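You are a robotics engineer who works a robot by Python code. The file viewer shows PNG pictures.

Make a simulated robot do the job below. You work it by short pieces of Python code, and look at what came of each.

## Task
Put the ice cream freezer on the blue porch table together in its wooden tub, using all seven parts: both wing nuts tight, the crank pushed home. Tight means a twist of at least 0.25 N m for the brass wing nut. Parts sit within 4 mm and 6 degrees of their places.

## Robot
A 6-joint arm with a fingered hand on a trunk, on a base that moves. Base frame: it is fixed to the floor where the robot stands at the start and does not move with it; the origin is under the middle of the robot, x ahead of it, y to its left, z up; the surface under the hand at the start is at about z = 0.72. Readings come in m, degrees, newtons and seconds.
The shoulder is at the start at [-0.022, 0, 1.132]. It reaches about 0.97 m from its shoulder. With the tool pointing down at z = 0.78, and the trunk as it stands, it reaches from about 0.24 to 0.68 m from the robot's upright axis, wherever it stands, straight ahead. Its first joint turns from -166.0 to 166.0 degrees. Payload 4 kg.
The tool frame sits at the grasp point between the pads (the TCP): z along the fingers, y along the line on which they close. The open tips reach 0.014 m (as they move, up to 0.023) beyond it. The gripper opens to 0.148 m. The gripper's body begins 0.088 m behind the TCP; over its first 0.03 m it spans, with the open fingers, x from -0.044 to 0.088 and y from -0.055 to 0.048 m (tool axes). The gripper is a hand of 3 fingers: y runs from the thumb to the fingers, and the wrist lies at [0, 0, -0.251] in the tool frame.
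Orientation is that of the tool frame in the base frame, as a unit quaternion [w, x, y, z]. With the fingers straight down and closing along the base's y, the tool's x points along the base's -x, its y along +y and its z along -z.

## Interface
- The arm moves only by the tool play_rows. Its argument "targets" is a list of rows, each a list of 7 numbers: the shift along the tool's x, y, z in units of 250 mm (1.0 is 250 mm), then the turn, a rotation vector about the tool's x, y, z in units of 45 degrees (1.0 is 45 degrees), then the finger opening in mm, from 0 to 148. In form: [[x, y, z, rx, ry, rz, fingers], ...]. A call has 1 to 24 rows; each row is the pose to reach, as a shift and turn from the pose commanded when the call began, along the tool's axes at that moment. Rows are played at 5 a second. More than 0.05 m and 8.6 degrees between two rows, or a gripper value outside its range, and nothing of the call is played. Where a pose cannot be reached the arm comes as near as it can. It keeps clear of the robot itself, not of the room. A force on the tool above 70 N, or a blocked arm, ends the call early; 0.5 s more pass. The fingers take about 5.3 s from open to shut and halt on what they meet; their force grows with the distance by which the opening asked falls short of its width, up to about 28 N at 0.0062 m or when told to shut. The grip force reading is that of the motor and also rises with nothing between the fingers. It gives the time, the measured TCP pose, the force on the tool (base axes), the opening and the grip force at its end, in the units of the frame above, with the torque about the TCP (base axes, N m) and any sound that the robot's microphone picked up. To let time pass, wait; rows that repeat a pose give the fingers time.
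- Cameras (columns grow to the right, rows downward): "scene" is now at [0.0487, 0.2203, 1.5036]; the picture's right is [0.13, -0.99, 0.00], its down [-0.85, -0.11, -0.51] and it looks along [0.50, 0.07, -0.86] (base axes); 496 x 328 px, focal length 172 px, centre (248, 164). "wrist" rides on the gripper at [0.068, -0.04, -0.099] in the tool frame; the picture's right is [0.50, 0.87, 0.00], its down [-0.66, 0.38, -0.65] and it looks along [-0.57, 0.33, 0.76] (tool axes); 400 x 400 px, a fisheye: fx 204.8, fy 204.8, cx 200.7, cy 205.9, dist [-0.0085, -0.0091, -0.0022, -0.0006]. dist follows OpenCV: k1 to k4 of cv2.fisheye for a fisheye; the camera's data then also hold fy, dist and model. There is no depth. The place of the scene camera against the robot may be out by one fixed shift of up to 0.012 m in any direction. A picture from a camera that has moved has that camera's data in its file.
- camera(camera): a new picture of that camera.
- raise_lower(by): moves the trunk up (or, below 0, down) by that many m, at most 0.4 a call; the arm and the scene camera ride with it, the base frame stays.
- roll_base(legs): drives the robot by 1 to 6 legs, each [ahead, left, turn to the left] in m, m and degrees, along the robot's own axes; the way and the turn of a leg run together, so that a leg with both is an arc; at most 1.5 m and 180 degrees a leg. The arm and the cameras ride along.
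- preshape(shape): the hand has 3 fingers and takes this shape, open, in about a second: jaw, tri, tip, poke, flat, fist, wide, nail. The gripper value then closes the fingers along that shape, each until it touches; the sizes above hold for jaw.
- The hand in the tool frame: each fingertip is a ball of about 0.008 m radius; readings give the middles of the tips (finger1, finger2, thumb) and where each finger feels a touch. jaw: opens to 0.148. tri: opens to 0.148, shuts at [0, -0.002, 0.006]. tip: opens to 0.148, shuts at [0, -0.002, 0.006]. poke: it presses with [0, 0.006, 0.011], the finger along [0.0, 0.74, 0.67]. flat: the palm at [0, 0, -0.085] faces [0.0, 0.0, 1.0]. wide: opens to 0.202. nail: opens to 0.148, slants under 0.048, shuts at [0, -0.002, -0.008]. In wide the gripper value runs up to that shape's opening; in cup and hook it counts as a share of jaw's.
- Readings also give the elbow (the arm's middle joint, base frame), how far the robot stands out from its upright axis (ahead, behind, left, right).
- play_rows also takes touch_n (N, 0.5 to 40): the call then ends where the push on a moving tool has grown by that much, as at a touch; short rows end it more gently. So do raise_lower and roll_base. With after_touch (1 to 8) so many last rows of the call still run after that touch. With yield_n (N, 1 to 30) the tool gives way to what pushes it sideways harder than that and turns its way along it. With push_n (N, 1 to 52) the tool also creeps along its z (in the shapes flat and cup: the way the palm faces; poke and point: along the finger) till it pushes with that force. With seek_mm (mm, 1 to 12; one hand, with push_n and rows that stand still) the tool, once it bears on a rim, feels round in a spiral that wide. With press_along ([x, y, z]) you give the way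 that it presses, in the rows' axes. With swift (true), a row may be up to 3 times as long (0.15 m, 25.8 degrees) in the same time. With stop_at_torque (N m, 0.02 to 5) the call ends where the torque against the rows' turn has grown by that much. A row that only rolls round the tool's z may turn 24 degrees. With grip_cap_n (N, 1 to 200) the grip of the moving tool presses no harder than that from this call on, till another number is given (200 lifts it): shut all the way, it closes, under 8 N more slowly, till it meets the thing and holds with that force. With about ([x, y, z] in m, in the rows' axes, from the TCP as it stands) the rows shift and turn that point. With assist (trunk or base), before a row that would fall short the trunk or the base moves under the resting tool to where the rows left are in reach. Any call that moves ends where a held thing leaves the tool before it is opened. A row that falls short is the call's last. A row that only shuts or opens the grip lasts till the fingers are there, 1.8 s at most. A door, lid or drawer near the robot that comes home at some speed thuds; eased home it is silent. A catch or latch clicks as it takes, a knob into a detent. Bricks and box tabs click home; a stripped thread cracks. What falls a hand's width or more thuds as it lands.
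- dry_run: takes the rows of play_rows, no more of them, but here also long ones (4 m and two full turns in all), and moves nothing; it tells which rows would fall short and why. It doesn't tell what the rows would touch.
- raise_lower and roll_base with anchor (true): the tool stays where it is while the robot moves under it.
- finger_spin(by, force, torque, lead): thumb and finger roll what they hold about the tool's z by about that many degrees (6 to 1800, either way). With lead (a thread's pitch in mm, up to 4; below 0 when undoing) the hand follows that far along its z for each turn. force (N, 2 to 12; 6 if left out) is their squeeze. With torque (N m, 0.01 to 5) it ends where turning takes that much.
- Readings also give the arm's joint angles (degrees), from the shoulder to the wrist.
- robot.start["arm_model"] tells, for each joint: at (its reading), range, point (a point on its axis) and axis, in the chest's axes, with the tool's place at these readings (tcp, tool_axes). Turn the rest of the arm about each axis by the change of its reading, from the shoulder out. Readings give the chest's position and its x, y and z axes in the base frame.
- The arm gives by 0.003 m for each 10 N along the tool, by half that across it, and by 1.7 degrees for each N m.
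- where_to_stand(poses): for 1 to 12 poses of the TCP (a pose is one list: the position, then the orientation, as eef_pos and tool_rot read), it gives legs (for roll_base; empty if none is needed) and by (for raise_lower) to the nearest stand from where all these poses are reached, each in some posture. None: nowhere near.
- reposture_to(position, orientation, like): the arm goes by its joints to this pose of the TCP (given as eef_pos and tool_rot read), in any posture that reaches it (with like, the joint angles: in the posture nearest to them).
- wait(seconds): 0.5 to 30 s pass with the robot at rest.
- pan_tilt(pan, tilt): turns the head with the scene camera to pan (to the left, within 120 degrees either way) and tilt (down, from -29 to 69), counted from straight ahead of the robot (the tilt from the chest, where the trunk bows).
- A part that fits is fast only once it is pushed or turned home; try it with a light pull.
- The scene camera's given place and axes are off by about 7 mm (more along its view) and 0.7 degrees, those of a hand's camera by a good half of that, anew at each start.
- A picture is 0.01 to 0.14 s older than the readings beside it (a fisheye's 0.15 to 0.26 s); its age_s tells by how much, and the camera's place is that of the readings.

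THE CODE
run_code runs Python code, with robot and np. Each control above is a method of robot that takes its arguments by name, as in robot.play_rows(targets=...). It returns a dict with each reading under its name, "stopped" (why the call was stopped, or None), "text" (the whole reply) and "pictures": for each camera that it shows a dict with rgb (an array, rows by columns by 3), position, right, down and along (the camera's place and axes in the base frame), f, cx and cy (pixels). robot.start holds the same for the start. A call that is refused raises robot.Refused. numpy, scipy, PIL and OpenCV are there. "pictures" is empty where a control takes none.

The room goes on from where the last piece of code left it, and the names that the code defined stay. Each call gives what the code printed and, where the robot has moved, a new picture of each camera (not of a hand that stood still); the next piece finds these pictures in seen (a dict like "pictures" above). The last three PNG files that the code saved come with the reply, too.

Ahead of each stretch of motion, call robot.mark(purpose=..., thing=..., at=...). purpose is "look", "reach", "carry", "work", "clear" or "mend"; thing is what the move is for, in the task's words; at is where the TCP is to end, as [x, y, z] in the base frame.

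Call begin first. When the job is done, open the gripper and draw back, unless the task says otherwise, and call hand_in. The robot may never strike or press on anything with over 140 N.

Request:
begin()

```text
The code runs in /workdir/runs/start0.
t: 0.0
eef_pos: [0.313, 0.2983, 1.075]
tool_rot: [0.0, 0.0, 1.0, 0.0]
wrist_force: [0.7, -0.4, -0.1]
ft_torque: [0.01, 0.03, 0.03]
grip_width: 0.1476
grip_force: 0.2
shape: jaw
fingertips: [[0.07, 0.0405, 0.006], [-0.0711, 0.0409, 0.0057], [0.0005, -0.0824, 0.0066]]
joint angles: [-44.0, 10.6, 0.0, 107.2, -6.0, 57.2, -42.9]
elbow: [0.1021, 0.0738, 1.4825]
trunk travel left (down, up): [-0.281, 0.036]
robot x, y, heading: [0.0005, -0.0043, -0.0]
stands out: [0.396, 0.273, 0.357, 0.26]
chest position: [-0.0521, 0.0006, 1.1361]
chest axes: [[0.9921, 0.0, -0.1252], [0.0, 1.0, 0.0], [0.1252, 0.0, 0.9921]]
head pan, tilt: [7.6, 59.5]
at 0 s; pictures: scene, wrist
```

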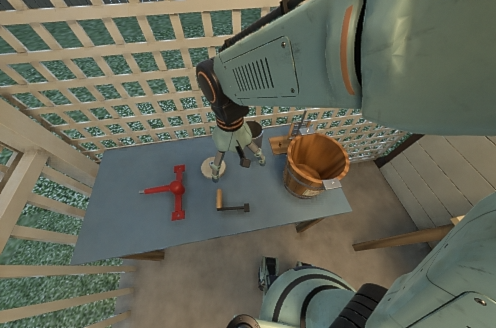

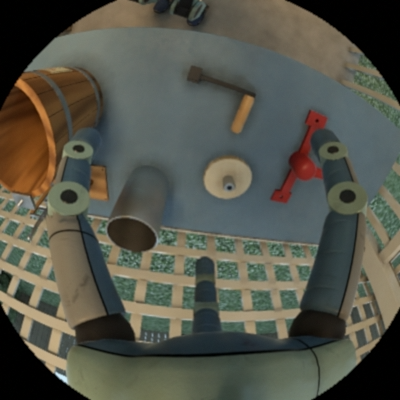

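```python
from PIL import Image
import cv2, json
s=robot.start
print({k:v for k,v in s.items() if k not in('pictures','text')})
for c,p in s['pictures'].items():
    print(c,{k:v for k,v in p.items() if k!='rgb'})
def save(p,name,box=None,sc=3):
    im=Image.fromarray(p['rgb'] if isinstance(p,dict) else p)
    if box: im=im.crop(box)
    im=im.resize((int(im.width*sc),int(im.height*sc)),Image.BICUBIC)
    im.save(name)
save(s['pictures']['scene'],'a.png',(120,90,370,250),5)
save(s['pictures']['wrist'],'b.png',None,3)
```

```text
{'stopped': None, 't': 0.0, 'eef_pos': [0.313, 0.2983, 1.075], 'tool_rot': [0.0, 0.0, 1.0, 0.0], 'wrist_force': [0.7, -0.4, -0.1], 'ft_torque': [0.01, 0.03, 0.03], 'grip_width': 0.1476, 'grip_force': 0.2, 'shape': 'jaw', 'fingertips': [[0.07, 0.0405, 0.006], [-0.0711, 0.0409, 0.0057], [0.0005, -0.0824, 0.0066]], 'joint angles': [-44.0, 10.6, 0.0, 107.2, -6.0, 57.2, -42.9], 'elbow': [0.1021, 0.0738, 1.4825], 'trunk travel left (down, up)': [-0.281, 0.036], 'robot x, y, heading': [0.0005, -0.0043, -0.0], 'stands out': [0.396, 0.273, 0.357, 0.26], 'chest position': [-0.0521, 0.0006, 1.1361], 'chest axes': [[0.9921, 0.0, -0.1252], [0.0, 1.0, 0.0], [0.1252, 0.0, 0.9921]], 'head pan, tilt': [7.6, 59.5], 'arm_model': {'at': [-44.04, 10.56, 0.0, 107.2, -5.95, 57.19, -42.95], 'range': [[-164.0, 164.0], [-84.0, 118.0], [0.0, 0.0], [2.0, 147.0], [-164.0, 164.0], [-115.0, 115.0], [-172.0, 172.0]], 'point': [[0.03, 0.0, -0.1675], [0.03, 0.0, 0.0], [0.0448, 0.0143, 0.1104], [0.1062, 0.0737, 0.3611], [0.1893, 0.154, 0.3432], [0.3388, 0.2986, 0.2338], [0.3476, 0.2986, 0.1643]], 'axis': [[0.0, 0.0, -1.0], [-0.6951, 0.7189, 0.0], [0.0, 0.0, 0.0], [-0.6951, 0.7189, 0.0], [0.6362, 0.6151, -0.4658], [-0.7261, 0.6814, -0.0918], [0.1255, 0.0, -0.9921]], 'slides': [False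, False, False, False, False, False, False], 'tcp': [0.3702, 0.2986, -0.0149], 'tool_axes': [[-0.9921, 0.0001, -0.1255], [0.0001, 1.0, 0.0001], [0.1255, 0.0, -0.9921]]}}
scene {'position': array([0.0487, 0.2203, 1.5036]), 'right': array([ 0.133 , -0.9911,  0.    ]), 'down': array([-0.8538, -0.1146, -0.5079]), 'along': array([ 0.5034,  0.0675, -0.8614]), 'f': 171.5, 'cx': 248.0, 'cy': 164.0, 'age_s': 0.018}
wrist {'position': array([0.2448, 0.2587, 1.1753]), 'right': array([-0.4994,  0.8664, -0.0022]), 'down': array([0.6545, 0.3789, 0.6541]), 'along': array([ 0.5676,  0.3253, -0.7564]), 'f': 204.8, 'cx': 200.7, 'cy': 205.9, 'fy': 204.8, 'dist': array([-0.0085, -0.0091, -0.0022, -0.0006]), 'model': 'fisheye', 'age_s': 0.214}
at 0 s; pictures: a.png, b.png
```

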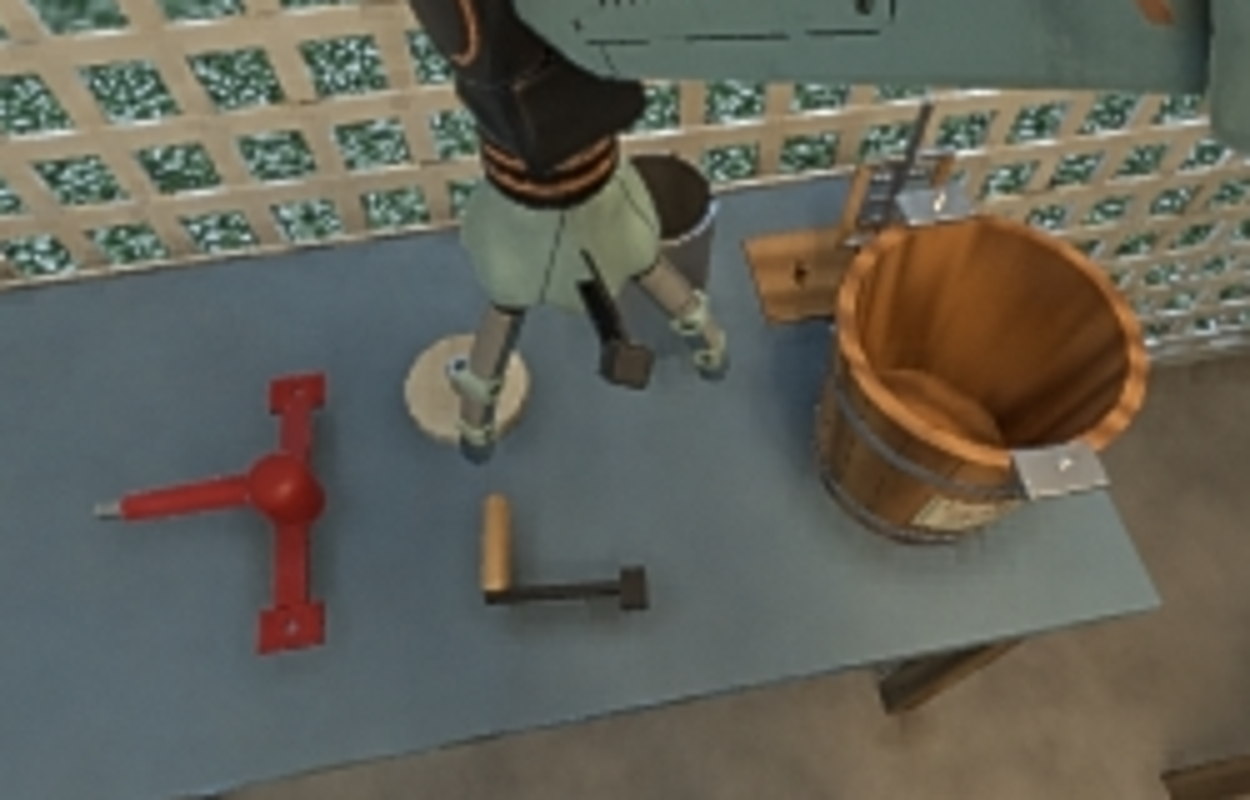

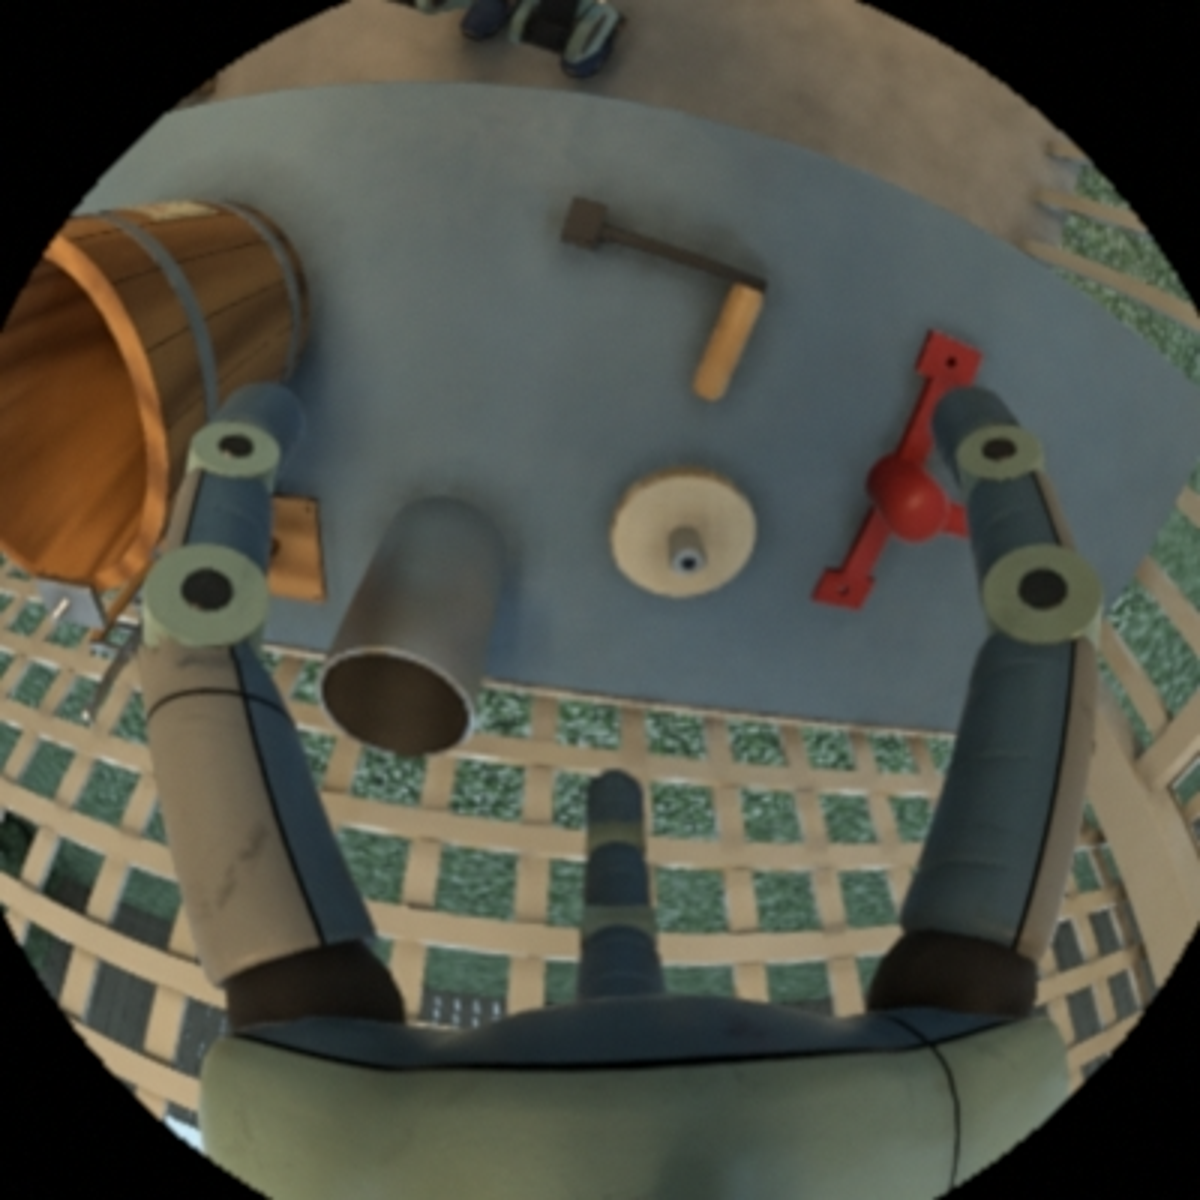

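```python
from scipy.spatial.transform import Rotation as Rot, Slerp
from PIL import ImageDraw
np.set_printoptions(precision=4,suppress=True)
def ray(p,u,v):
    if p.get('model')=='fisheye':
        x=(u-p['cx'])/p['f']; y=(v-p['cy'])/p['fy']
        td=np.hypot(x,y); k=p['dist']; t=td
        for _ in range(20):
            t=td/(1+k[0]*t**2+k[1]*t**4+k[2]*t**6+k[3]*t**8)
        s_=np.sin(t)/max(td,1e-9)
        d=np.array([x*s_,y*s_,np.cos(t)])
    else:
        d=np.array([(u-p['cx'])/p['f'],(v-p['cy'])/p['f'],1.])
    w=d[0]*np.array(p['right'])+d[1]*np.array(p['down'])+d[2]*np.array(p['along'])
    return np.array(p['position']),w/np.linalg.norm(w)
def onz(p,u,v,z):
    o,d=ray(p,u,v); return o+d*(z-o[2])/d[2]
def proj(p,X):
    X=np.atleast_2d(np.array(X,float))-p['position']
    x=X@p['right'];y=X@p['down'];z=X@p['along']
    if p.get('model')=='fisheye':
        r=np.hypot(x,y); t=np.arctan2(r,z); k=p['dist']
        td=t*(1+k[0]*t**2+k[1]*t**4+k[2]*t**6+k[3]*t**8)
        out=np.c_[p['cx']+p['f']*td*x/np.maximum(r,1e-9),p['cy']+p['fy']*td*y/np.maximum(r,1e-9)]
    else: out=np.c_[p['cx']+p['f']*x/z,p['cy']+p['f']*y/z]
    return out
def tri(*obs):
    A=np.zeros((3,3));b=np.zeros(3);R=[]
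    for p,u,v in obs:
        o,d=ray(p,u,v);M=np.eye(3)-np.outer(d,d);A+=M;b+=M@o;R.append((o,M))
    X=np.linalg.solve(A,b)
    return X,[float(np.round(np.linalg.norm(M@(X-o)),4)) for o,M in R]
def zoom(p,name,box,sc=8,grid=10,pts=None,gain=1.0):
    a=p['rgb']
    if gain!=1: a=np.clip(255*(a/255.)**(1/gain),0,255).astype(np.uint8)
    im=Image.fromarray(a).crop(box)
    im=im.resize((im.width*sc,im.height*sc),Image.BICUBIC)
    d=ImageDraw.Draw(im)
    if grid:
        for u in range((box[0]//grid+1)*grid,box[2],grid):
            x=(u-box[0]+.5)*sc; d.line([x,0,x,8],fill='yellow'); d.text((x+2,8),str(u),fill='yellow')
        for v in range((box[1]//grid+1)*grid,box[3],grid):
            y=(v-box[1]+.5)*sc; d.line([0,y,8,y],fill='yellow'); d.text((10,y-5),str(v),fill='yellow')
    if pts is not None:
        for u,v in proj(p,pts):
            x=(u-box[0]+.5)*sc;y=(v-box[1]+.5)*sc; d.ellipse([x-1.5,y-1.5,x+1.5,y+1.5],fill='cyan')
    im.save(name)
S0=s['pictures']['scene'];W0=s['pictures']['wrist']
def A(x,y): return (S0,120+x/5-.5,90+y/5-.5)
def B(x,y): return (W0,x/3-.5,y/3-.5)
for n,a,b in [('framehole near',(292,628),(951,362)),('framehole far',(297,393),(843,590)),('crank hub',(634,588),(584,222)),('handle end',(496,497),(709,395)),('handle base',(496,590),(746,288)),('lid top',(459,366),(688,562)),('stud far',(940,197),(55,615)),('dasher top',(927,103),(88,716)),('board c',(745,242),(325,600)),('board c2',(769,320),(317,498)),('nut',(801,272),(274,546)),('can top',(665,198),(398,702))]:
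    print(n,tri(A(*a),B(*b)), onz(*A(*a),0.72), onz(*B(*b),0.72))
zoom(S0,'a.png',(255,100,365,210),10)
zoom(W0,'b.png',(0,150,120,260),9)
```

```text
framehole near (array([0.1989, 0.5582, 0.7253]), [0.001, 0.001]) [0.1993 0.5596 0.72  ] [0.1989 0.5627 0.72  ]
framehole far (array([0.4292, 0.6311, 0.731 ]), [0.0007, 0.0007]) [0.4339 0.6366 0.72  ] [0.4345 0.6407 0.72  ]
crank hub (array([0.2774, 0.2597, 0.7165]), [0.0008, 0.0008]) [0.2765 0.2587 0.72  ] [0.277  0.2604 0.72  ]
handle end (array([0.3391, 0.4004, 0.745 ]), [0.0017, 0.0017]) [0.3476 0.4048 0.72  ] [0.3456 0.4103 0.72  ]
handle base (array([0.2581, 0.3851, 0.7188]), [0.0002, 0.0002]) [0.2577 0.3847 0.72  ] [0.2581 0.385  0.72  ]
lid top (array([0.457 , 0.458 , 0.7771]), [0.0004, 0.0004]) [0.4886 0.4766 0.72  ] [0.4879 0.4868 0.72  ]
stud far (array([0.5668, 0.0433, 0.9671]), [0.0046, 0.0046]) [ 0.798  -0.0413  0.72  ] [ 0.9628 -0.2111  0.72  ]
dasher top (array([0.6839, 0.0505, 0.9622]), [0.0061, 0.0061]) [ 0.9597 -0.0313  0.72  ] [ 1.2001 -0.1809  0.72  ]
board c (array([0.6915, 0.1914, 0.7317]), [0.0051, 0.0051]) [0.6975 0.1868 0.72  ] [0.7073 0.1938 0.72  ]
board c2 (array([0.6111, 0.1504, 0.6926]), [0.0004, 0.0004]) [0.5916 0.1526 0.72  ] [0.5908 0.1567 0.72  ]
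nut (array([0.6783, 0.1199, 0.7038]), [0.003, 0.003]) [0.6624 0.1204 0.72  ] [0.6665 0.126  0.72  ]
can top (array([0.5858, 0.2804, 0.9048]), [0.0089, 0.0089]) [0.7523 0.2873 0.72  ] [0.8179 0.3103 0.72  ]
at 0 s; pictures: a.png, b.png
```

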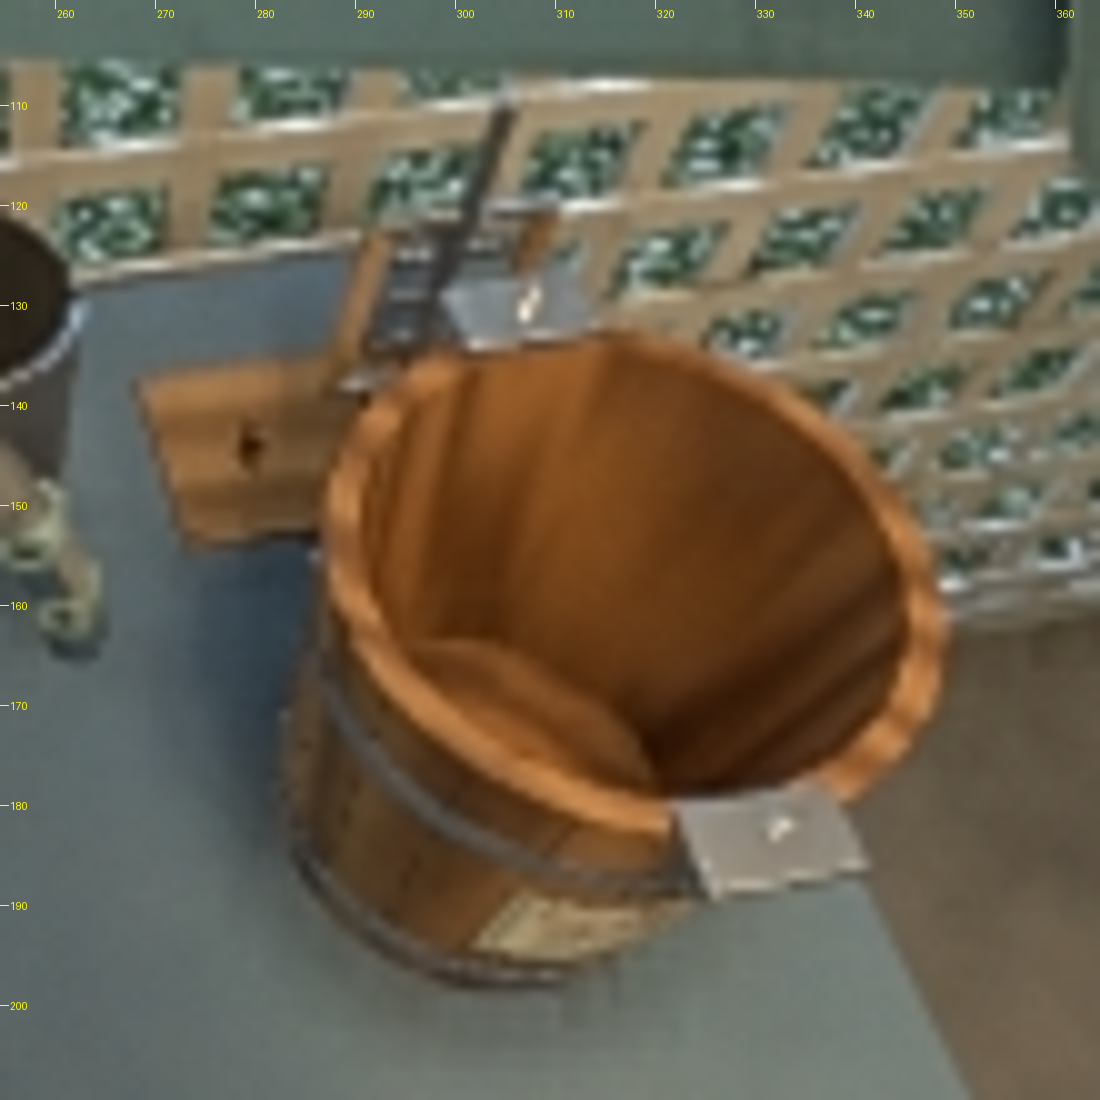

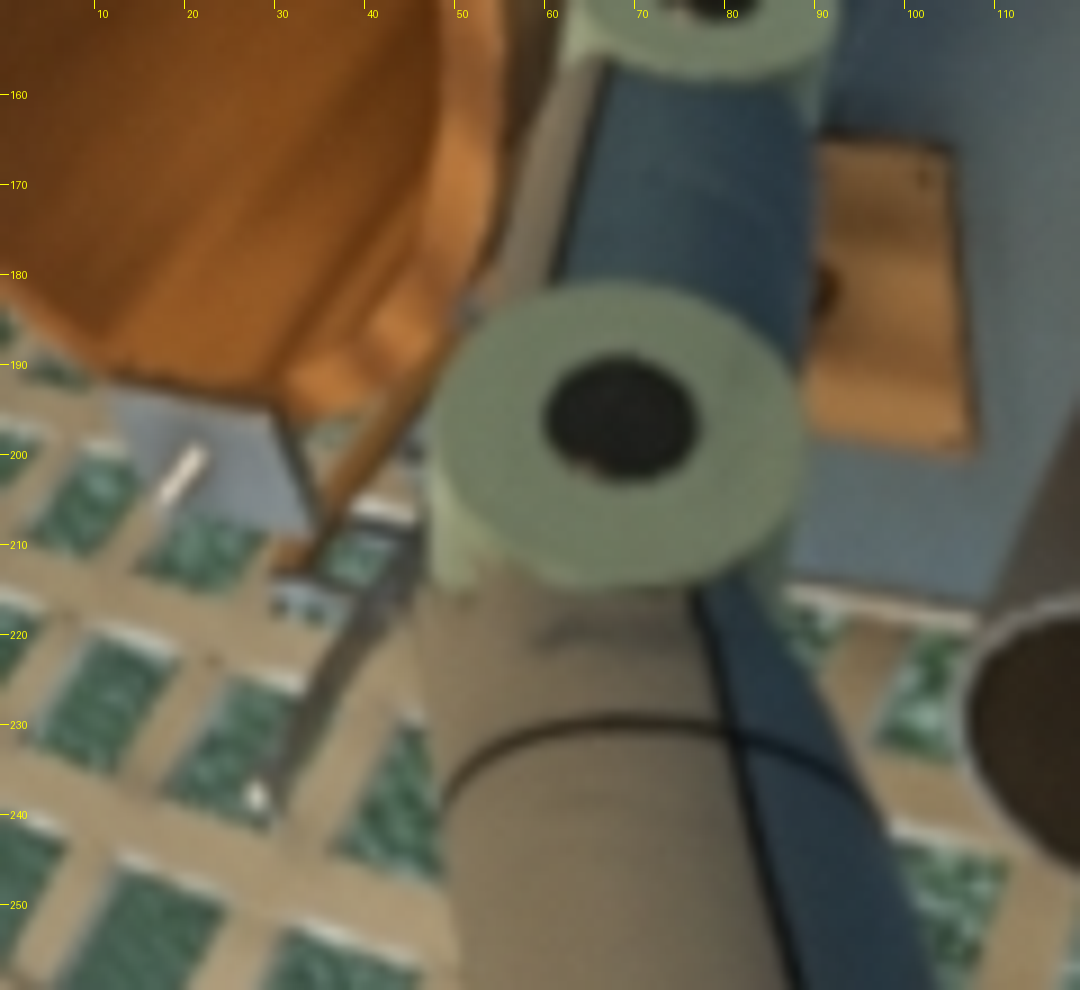

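```python
for n,(u,v) in dict(fr=(352,210),fl=(72,264),bl=(104,149),b2=(290,125),tubb=(305,198)).items(): print(n,onz(S0,u,v,0.72))
for z in (0.94,0.95,0.96):
    a=onz(S0,307,131,z);b=onz(S0,331.5,183,z);print(z,a,b,np.linalg.norm(a-b),(a+b)/2,np.degrees(np.arctan2(*(a-b)[1::-1])))
zoom(W0,'a.png',(90,150,190,265),9)
zoom(S0,'b.png',(0,0,496,328),3,grid=50)
dn=[0,0,1,0]
for P in ([[0.58,0.28,0.88],[0.58,0.28,1.16],[0.44,0,1.16],[0.44,0,0.9]],[[0.68,0.05,0.95],[0.68,0.05,1.22]],[[0.66,0.12,0.74],[0.71,-0.03,0.74]],[[0.31,0.6,0.75]],[[0.27,0.3,0.73]],[[0.32,-0.03,0.98]]):
    r=robot.where_to_stand(poses=[p+dn for p in P]);print(P,r['text'])
```

```text
fr [ 0.3276 -0.2229  0.72  ]
fl [-0.0399  0.9093  0.72  ]
bl [0.496  1.0928 0.72  ]
b2 [0.8157 0.0636 0.72  ]
tubb [ 0.3568 -0.0115  0.72  ]
0.94 [0.5752 0.0348 0.94  ] [ 0.3395 -0.0424  0.94  ] 0.24799410164183577 [ 0.4574 -0.0038  0.94  ] 18.127848308311208
0.95 [0.5659 0.038  0.95  ] [ 0.3344 -0.0377  0.95  ] 0.2435939224075946 [0.4501 0.0002 0.95  ] 18.127848308311226
0.96 [0.5565 0.0413 0.96  ] [ 0.3292 -0.0331  0.96  ] 0.23919374317335337 [0.4429 0.0041 0.96  ] 18.127848308311208
[[0.58, 0.28, 0.88], [0.58, 0.28, 1.16], [0.44, 0, 1.16], [0.44, 0, 0.9]] legs: [[0.15, 0.075, 0.0]]
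by: 0.0
[[0.68, 0.05, 0.95], [0.68, 0.05, 1.22]] legs: [[0.15, 0.075, 0.0]]
by: 0.0
[[0.66, 0.12, 0.74], [0.71, -0.03, 0.74]] legs: [[0.15, 0.075, 0.0]]
by: 0.0
[[0.31, 0.6, 0.75]] legs: [[0.0, 0.15, 0.0]]
by: 0.0
[[0.27, 0.3, 0.73]] legs: []
by: 0.0
[[0.32, -0.03, 0.98]] legs: []
by: 0.0
at 0 s; pictures: scene, wrist, a.png, b.png
```

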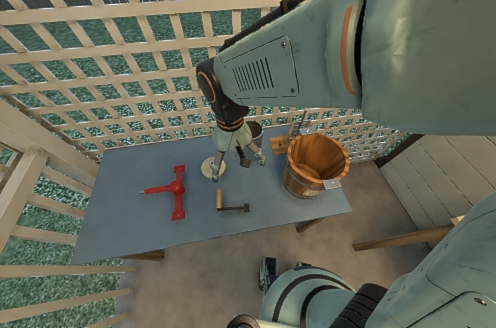

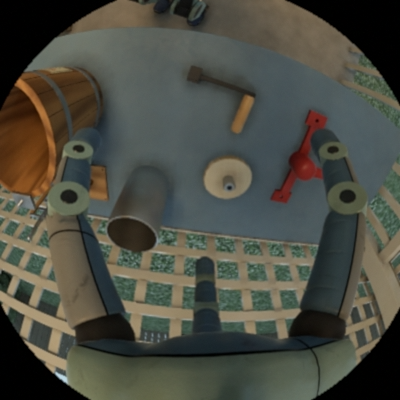

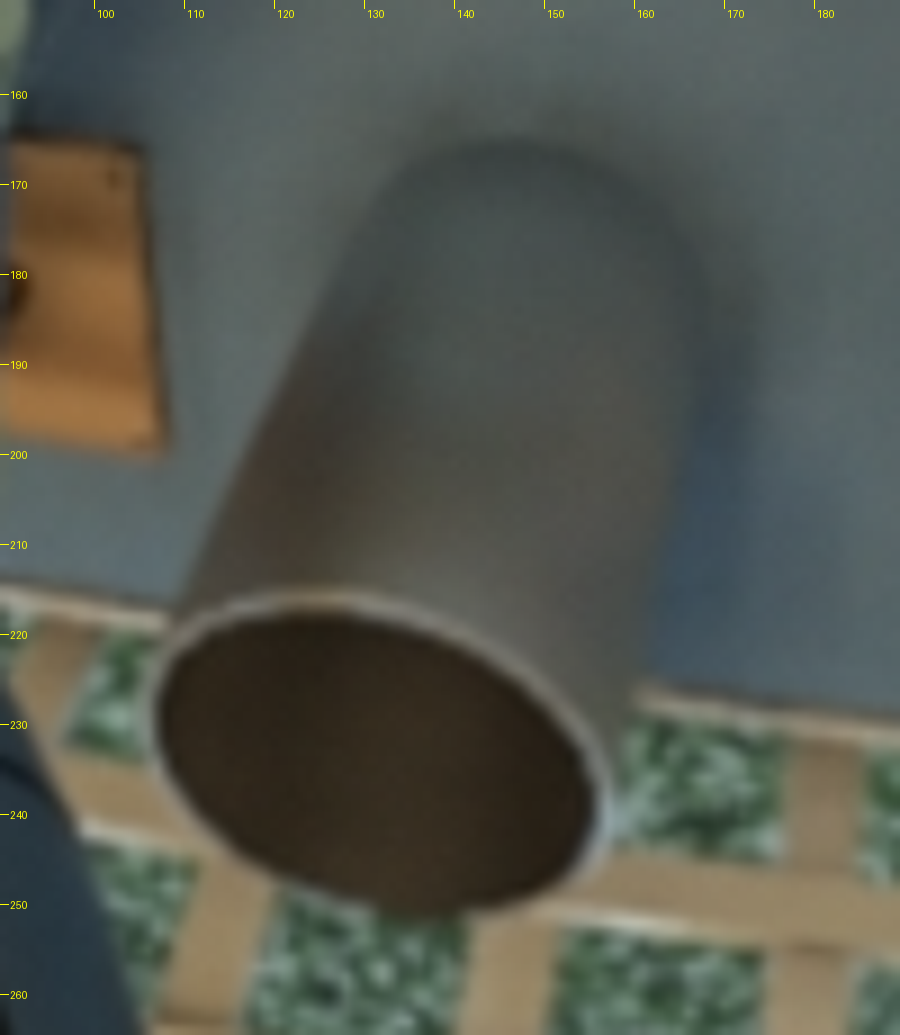

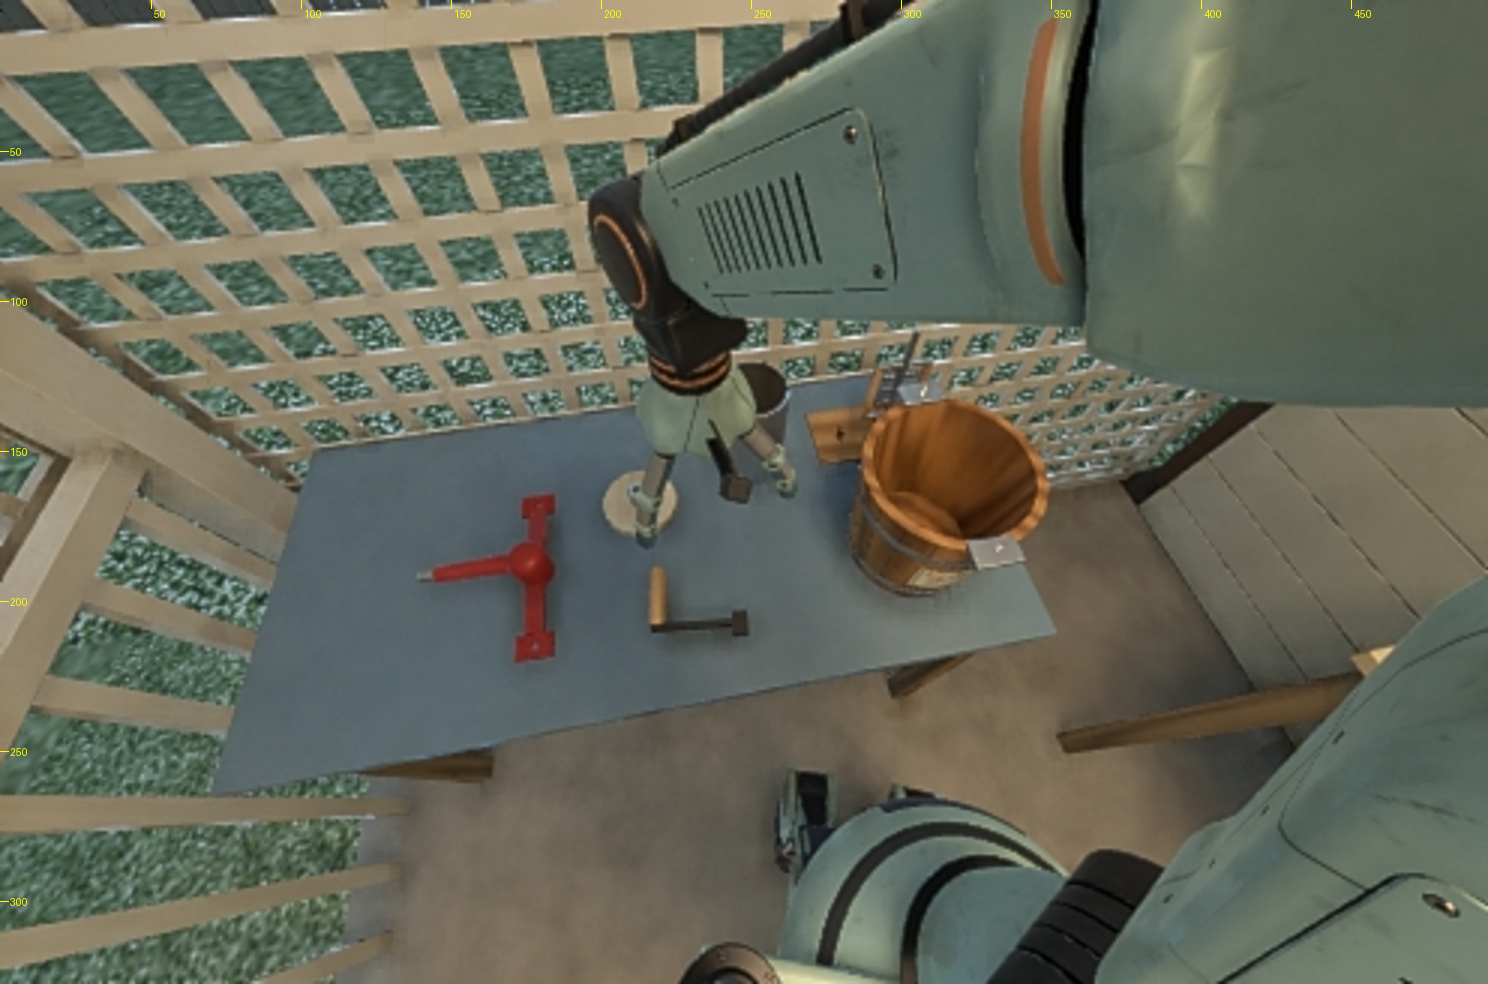

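```python
robot.mark(purpose="look",thing="wing nuts",at=[0.313,0.2983,1.075])
r=robot.pan_tilt(pan=-75,tilt=50);print(r['text'])
S1=robot.camera(camera='scene')['pictures']['scene']
zoom(S1,'a.png',(0,0,496,328),3,grid=50)
```

```text
t: 2.0
eef_pos: [0.313, 0.2983, 1.075]
tool_rot: [0.0, 0.0, 1.0, 0.0]
wrist_force: [-0.5, 0.2, 0.4]
ft_torque: [-0.05, -0.02, -0.01]
grip_width: 0.1476
grip_force: 0.1
shape: jaw
fingertips: [[0.07, 0.0405, 0.006], [-0.0711, 0.0409, 0.0057], [0.0005, -0.0824, 0.0066]]
joint angles: [-44.0, 10.6, 0.0, 107.2, -6.0, 57.2, -42.9]
elbow: [0.1021, 0.0738, 1.4825]
trunk travel left (down, up): [-0.281, 0.036]
robot x, y, heading: [0.0005, -0.0043, -0.0]
stands out: [0.396, 0.273, 0.357, 0.26]
chest position: [-0.0521, 0.0006, 1.1361]
chest axes: [[0.9921, 0.0, -0.1252], [0.0, 1.0, 0.0], [0.1252, 0.0, 0.9921]]
head pan, tilt: [-75.0, 50.0]
at 2 s; pictures: scene, wrist, a.png
```

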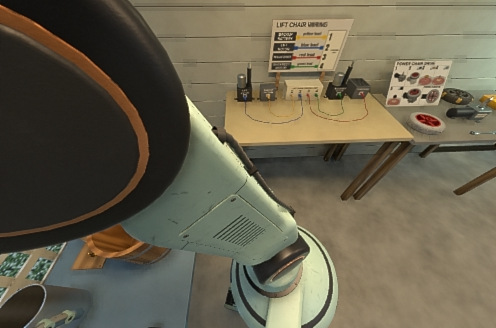

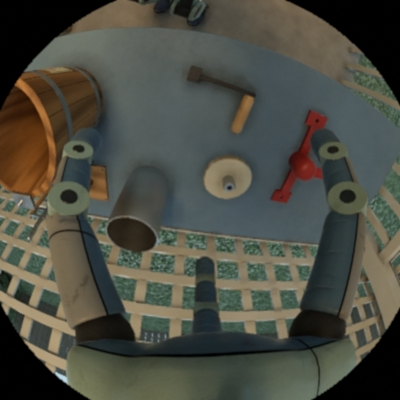

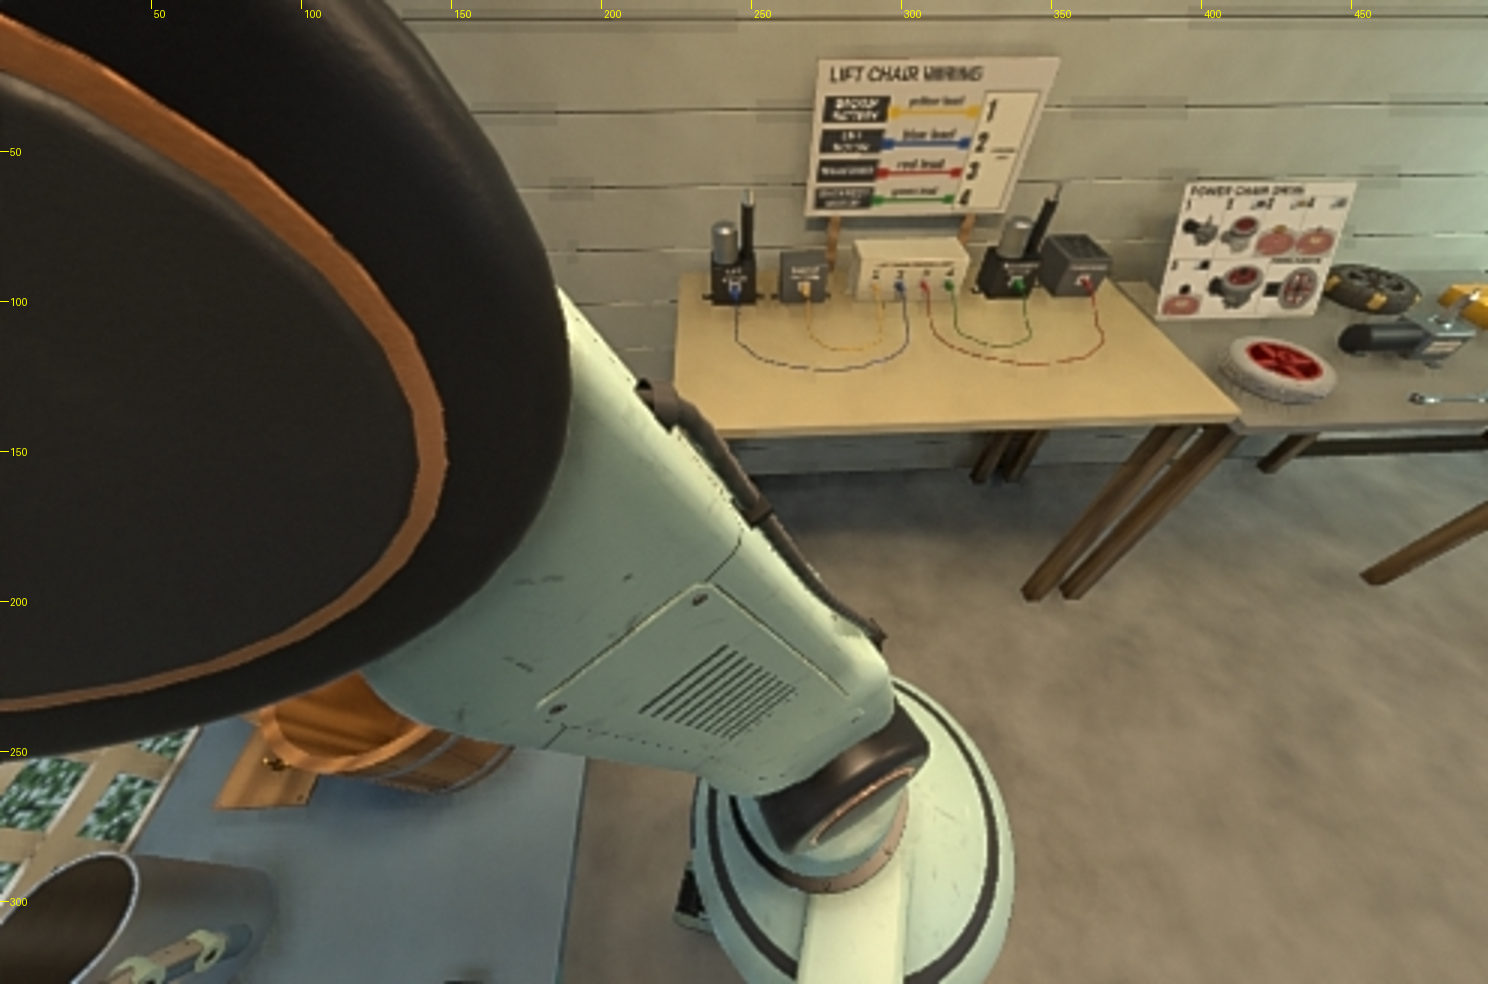

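```python
from scipy.optimize import least_squares
print(S1['position'])
for z in (0.7,0.8,0.9): print(z,[onz(S1,u,v,z)[:2] for u,v in[(231,270),(338,288),(300,227),(225,300)]])
print(onz(S1,195,254,.72),onz(S1,185,326,.72))
zoom(S1,'a.png',(0,215,180,328),8)
# can fit
rimW=[(106.5,229),(110,221),(124,216.3),(140,220),(152,229),(156.5,240),(150,248.5),(136,251.5),(120,248),(110,240)]
botW=[(134,169),(146,164.5),(160,169),(167,179)]
def res(x):
    o=[np.linalg.norm(onz(W0,u,v,x[2])[:2]-x[:2])-x[3] for u,v in rimW]
    o+=[np.linalg.norm(onz(W0,u,v,.72)[:2]-x[:2])-x[3]-.001 for u,v in botW]
    return o
f=least_squares(res,[.58,.28,.9,.05]);print(f.x,f.fun)
AM=s['arm_model']
def fk_chest(q):
    R=np.eye(3);t=np.zeros(3);pts=[]
    for i in range(7):
        pts.append(R@np.array(AM['point'][i])+t)
        if i==2: continue
        a=np.array(AM['axis'][i]);a=a/np.linalg.norm(a);p=np.array(AM['point'][i])
        Ri=Rot.from_rotvec(a*np.radians(q[i]-AM['at'][i])).as_matrix()
        t=R@(p-Ri@p)+t;R=R@Ri
    return R@np.array(AM['tcp'])+t,R@np.array(AM['tool_axes']).T,pts
def fk(q,cp,cR):
    p,R,pts=fk_chest(q);return cR@p+cp,cR@R,[cR@x+cp for x in pts]
print(fk(r['joint angles'],np.array(r['chest position']),np.array(r['chest axes']).T)[:2])
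def Rdown(yaw): return Rot.from_euler('z',yaw,degrees=True).as_matrix()@np.diag([-1.,1,-1])
idx=[0,1,3,4,5,6]
def ik(P,R,cp,cR,q0=None):
    q0=np.array(q0 if q0 is not None else AM['at'],float)
    lo=np.array(AM['range'])[idx,0];hi=np.array(AM['range'])[idx,1]
    def e(x):
        q=np.zeros(7);q[idx]=x;p,Rr,_=fk(q,cp,cR)
        return np.r_[p-P,0.2*Rot.from_matrix(Rr@R.T).as_rotvec()]
    f=least_squares(e,np.clip(q0[idx],lo+.1,hi-.1),bounds=(lo,hi),x_scale=50)
    q=np.zeros(7);q[idx]=f.x;return np.round(q,1),round(np.linalg.norm(f.fun),4)
cp0=np.array(r['chest position']);cR0=np.array(r['chest axes']).T
def stand(x,y,h):
    Z=Rot.from_euler('z',h,degrees=True).as_matrix();return Z@cp0+[x,y,0],Z@cR0
PP=dict(can=[0.6,0.28,0.88],canup=[.56,.25,1.16],tub=[0.45,0,1.16],tubin=[.45,0,.9],dash=[0.69,0.05,0.95],dashup=[0.69,0.05,1.22],nut1=[0.66,0.12,0.74],nut2=[0.71,-0.03,0.74],frame=[0.31,0.6,0.75],crank=[0.27,0.3,0.73],stud=[0.33,-0.035,0.98],stud2=[.56,.04,.98])
for st in [(0,0,0),(0.03,0.1,18),(0.06,0.1,18)]:
    print(st)
    for k,P in PP.items(): print('  ',k,ik(np.array(P),Rdown(18),*stand(*st)))
```

```text
[-0.0048  0.1231  1.5175]
0.7 [array([0.0932, 0.0268]), array([-0.3262, -0.0238]), array([-0.1673, -0.2251]), array([0.084, 0.124])]
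0.8 [array([0.0812, 0.0386]), array([-0.2869, -0.0058]), array([-0.1474, -0.1825]), array([0.0731, 0.1239])]
0.9 [array([0.0692, 0.0503]), array([-0.2476,  0.0121]), array([-0.1275, -0.1399]), array([0.0623, 0.1238])]
[0.2559 0.0135 0.72  ] [0.189  0.2242 0.72  ]
[0.5846 0.2871 0.913  0.0549] [-0.0021 -0.0011  0.0008  0.0013  0.0005  0.0004 -0.0016 -0.001   0.0028
  0.0012 -0.0008  0.0004  0.0005 -0.0012]
(array([0.3136, 0.2988, 1.0746]), array([[-1.    ,  0.0011,  0.0002],
       [ 0.0011,  1.    , -0.0012],
       [-0.0002, -0.0011, -1.    ]]))
(0, 0, 0)
   can (array([-24.3,  59. ,   0. ,  51.2,  -3.3,  63.2, -82.3]), np.float64(0.0))
   canup (array([-24.7,  37.5,   0. ,  46.3,  -3. ,  89.7, -83.5]), np.float64(0.0))
   tub (array([   0.1,    7.6,    0. ,   93.7,    0. ,   71.5, -108.1]), np.float64(0.0))
   tubin (array([   0.1,   28.1,    0. ,  110.7,    0. ,   34. , -108.1]), np.float64(0.0))
   dash (array([  -4.1,   64.1,    0. ,   27.6,   -0.5,   81.1, -103.9]), np.float64(0.0))
   dashup (array([  -4.3,   50.6,    0. ,   12.1,   -0.6,  100.7, -104. ]), np.float64(0.0431))
   nut1 (array([ -9.8,  76.8,   0. ,  36.9,  -1.4,  59.3, -97.6]), np.float64(0.0))
   nut2 (array([   2.3,   88.2,    0. ,   12.1,    0.3,   69.4, -110.4]), np.float64(0.0143))
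   frame (array([-60. ,  76.7,   0. ,  43. ,  -7.4,  56.9, -44.1]), np.float64(0.0))
   crank (array([-44.1,  49.8,   0. , 116.3, -30.1,  10. , -34.5]), np.float64(0.0))
   stud (array([   6. ,    5.8,    0. ,  131.2,    1.3,   35.8, -115. ]), np.float64(0.0))
   stud2 (array([  -4. ,   33.9,    0. ,   82.5,   -0.6,   56.5, -103.7]), np.float64(0.0))
(0.03, 0.1, 18)
   can (array([  0.5,  47.4,   0. ,  74.3,   0.1,  51.1, -90.6]), np.float64(0.0))
   canup (array([  2.3,  24. ,   0. ,  68.8,   0.3,  80. , -92.4]), np.float64(0.0))
   tub (array([  32.6,    5.5,    0. ,   98. ,    4.1,   70.4, -123.7]), np.float64(0.0))
   tubin (array([  30.3,   27. ,    0. ,  115. ,    6.9,   31.9, -126. ]), np.float64(0.0))
   dash (array([  22.1,   54. ,    0. ,   49.3,    2.9,   70.1, -112.9]), np.float64(0.0))
   dashup (array([  23.3,   50.5,    0. ,   12.1,    3.1,  105.4, -112. ]), np.float64(0.0251))
   nut1 (array([  15.4,   67.6,    0. ,   57.8,    2.6,   47.7, -107. ]), np.float64(0.0))
   nut2 (array([  27.5,   89.1,    0. ,   12.1,    3.5,   72.1, -118.4]), np.float64(0.0014))
   frame (array([-40.4,  59.3,   0. ,  79.1,  -7.9,  36.3, -43.5]), np.float64(0.0))
   crank (array([-19.3,  46.1,   0. , 131.5,  28.6,  -5. , -99.3]), np.float64(0.0))
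   stud (array([  41.4,    6.6,    0. ,  132.6,    8.2,   35.7, -137.8]), np.float64(0.0))
   stud2 (array([  24.2,   30.4,    0. ,   90.1,    3.7,   53. , -116.3]), np.float64(0.0))
(0.06, 0.1, 18)
   can (array([ -0.4,  43.5,   0. ,  82.6,  -0.1,  46.7, -89.6]), np.float64(0.0))
   canup (array([  1.4,  19. ,   0. ,  76.9,   0.2,  77. , -91.4]), np.float64(0.0))
   tub (array([  33.7,    1.3,    0. ,  103.6,    4.3,   69.2, -125. ]), np.float64(0.0))
   tubin (array([  31.2,   24.3,    0. ,  120.8,    7.7,   28.9, -127.7]), np.float64(0.0))
   dash (array([  22.3,   47.7,    0. ,   62. ,    3. ,   63.7, -113.5]), np.float64(0.0))
   dashup (array([  23.5,   49.9,    0. ,   12.1,    3.1,  109.7, -112.2]), np.float64(0.0076))
   nut1 (array([  15.3,   63.1,    0. ,   68.6,    2.9,   41.5, -107.3]), np.float64(0.0))
   nut2 (array([  27.9,   74.6,    0. ,   43.3,    4.1,   55.8, -120. ]), np.float64(0.0))
   frame (array([-42.9,  58. ,   0. ,  83.1,  -8.8,  33.9, -40. ]), np.float64(0.0))
   crank (array([-22.5,  46.2,   0. , 135.3,  18.7,  -8.6, -86.1]), np.float64(0.0))
   stud (array([  43.6,    3.5,    0. ,  137.4,    8.8,   34.2, -140.7]), np.float64(0.0))
   stud2 (array([  24.6,   26.5,    0. ,   97.3,    3.9,   49.8, -117. ]), np.float64(0.0))
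at 2 s; pictures: a.png
```

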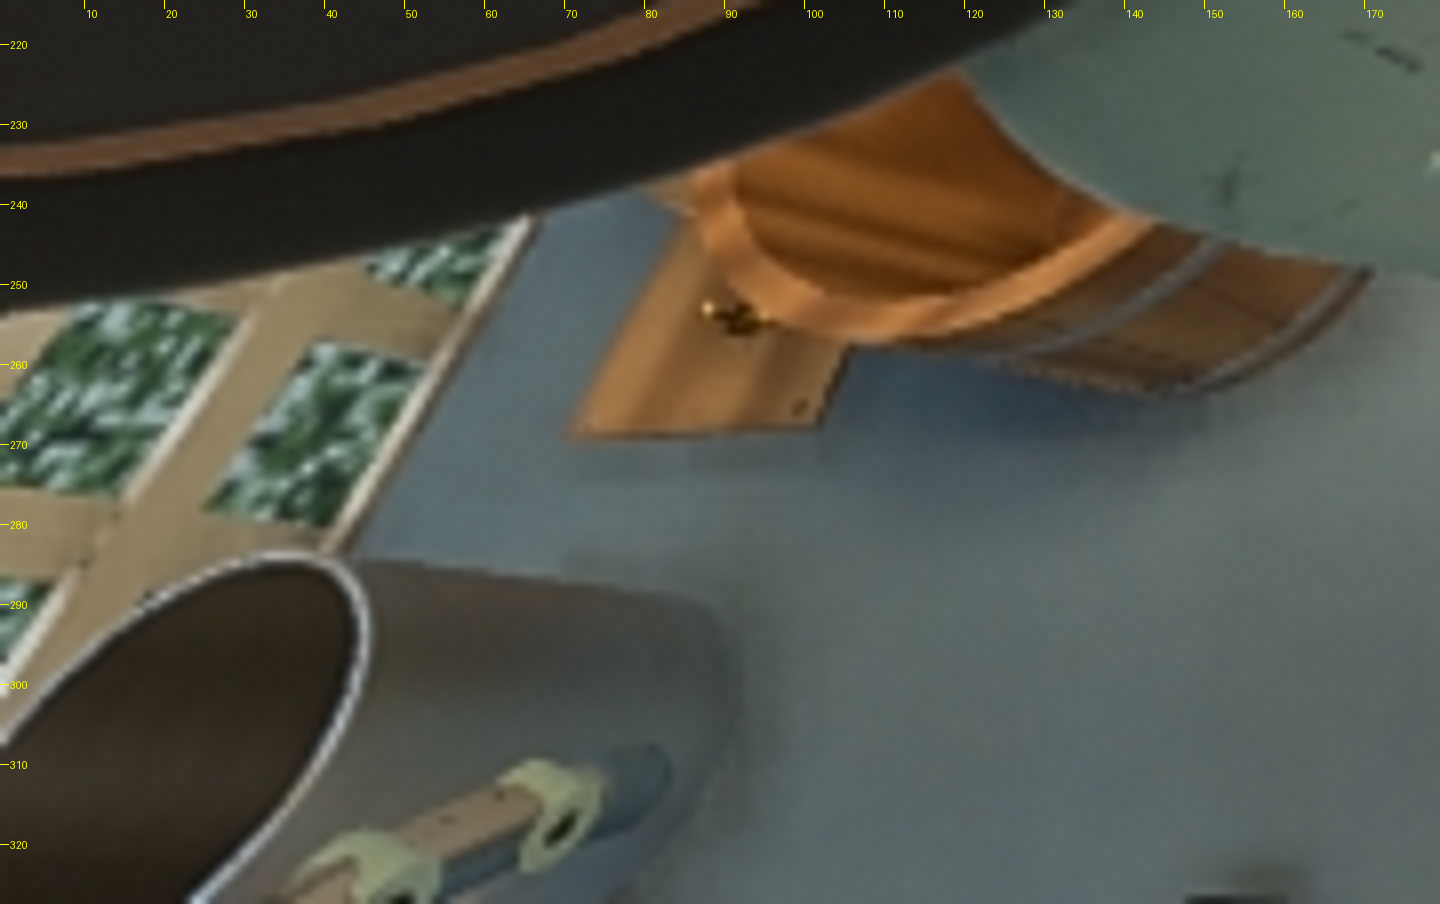

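```python
robot.mark(purpose="reach",thing="can",at=[0.585,0.287,0.89])
r=robot.roll_base(legs=[[0.075,0.04,0]]);print(r['text'])
r=robot.pan_tilt(pan=5,tilt=62)
```

```text
t: 3.4
eef_pos: [0.3869, 0.3394, 1.0739]
tool_rot: [0.0, 0.0, 1.0, 0.0]
wrist_force: [-0.3, 0.7, -0.1]
ft_torque: [-0.06, 0.06, 0.0]
grip_width: 0.1476
grip_force: 0.0
shape: jaw
fingertips: [[0.07, 0.0405, 0.006], [-0.0711, 0.0409, 0.0057], [0.0005, -0.0824, 0.0066]]
joint angles: [-44.0, 10.6, 0.0, 107.2, -6.0, 57.2, -42.9]
elbow: [0.1741, 0.1148, 1.4819]
trunk travel left (down, up): [-0.281, 0.036]
robot x, y, heading: [0.072, 0.0381, 0.2]
stands out: [0.397, 0.273, 0.357, 0.26]
chest position: [0.0218, 0.0409, 1.137]
chest axes: [[0.992, 0.0009, -0.1259], [-0.0009, 1.0, -0.0004], [0.1259, 0.0005, 0.992]]
head pan, tilt: [-75.0, 50.0]
at 5 s; pictures: scene, wrist
```

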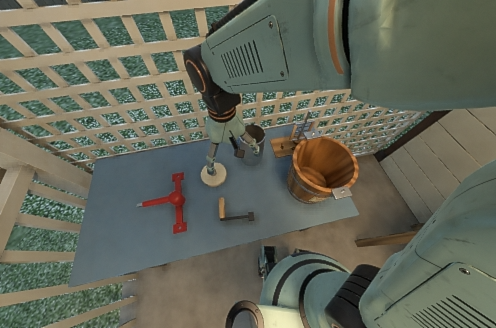

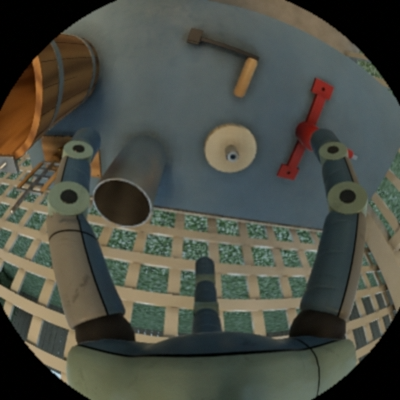

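```python
S2=seen['scene'];W2=seen['wrist']
zoom(S2,'a.png',(235,100,370,215),9)
zoom(W2,'b.png',(0,110,175,240),8)
zoom(W2,'c.png',(175,15,365,190),7)
```

```text
at 5 s; pictures: a.png, b.png, c.png
```

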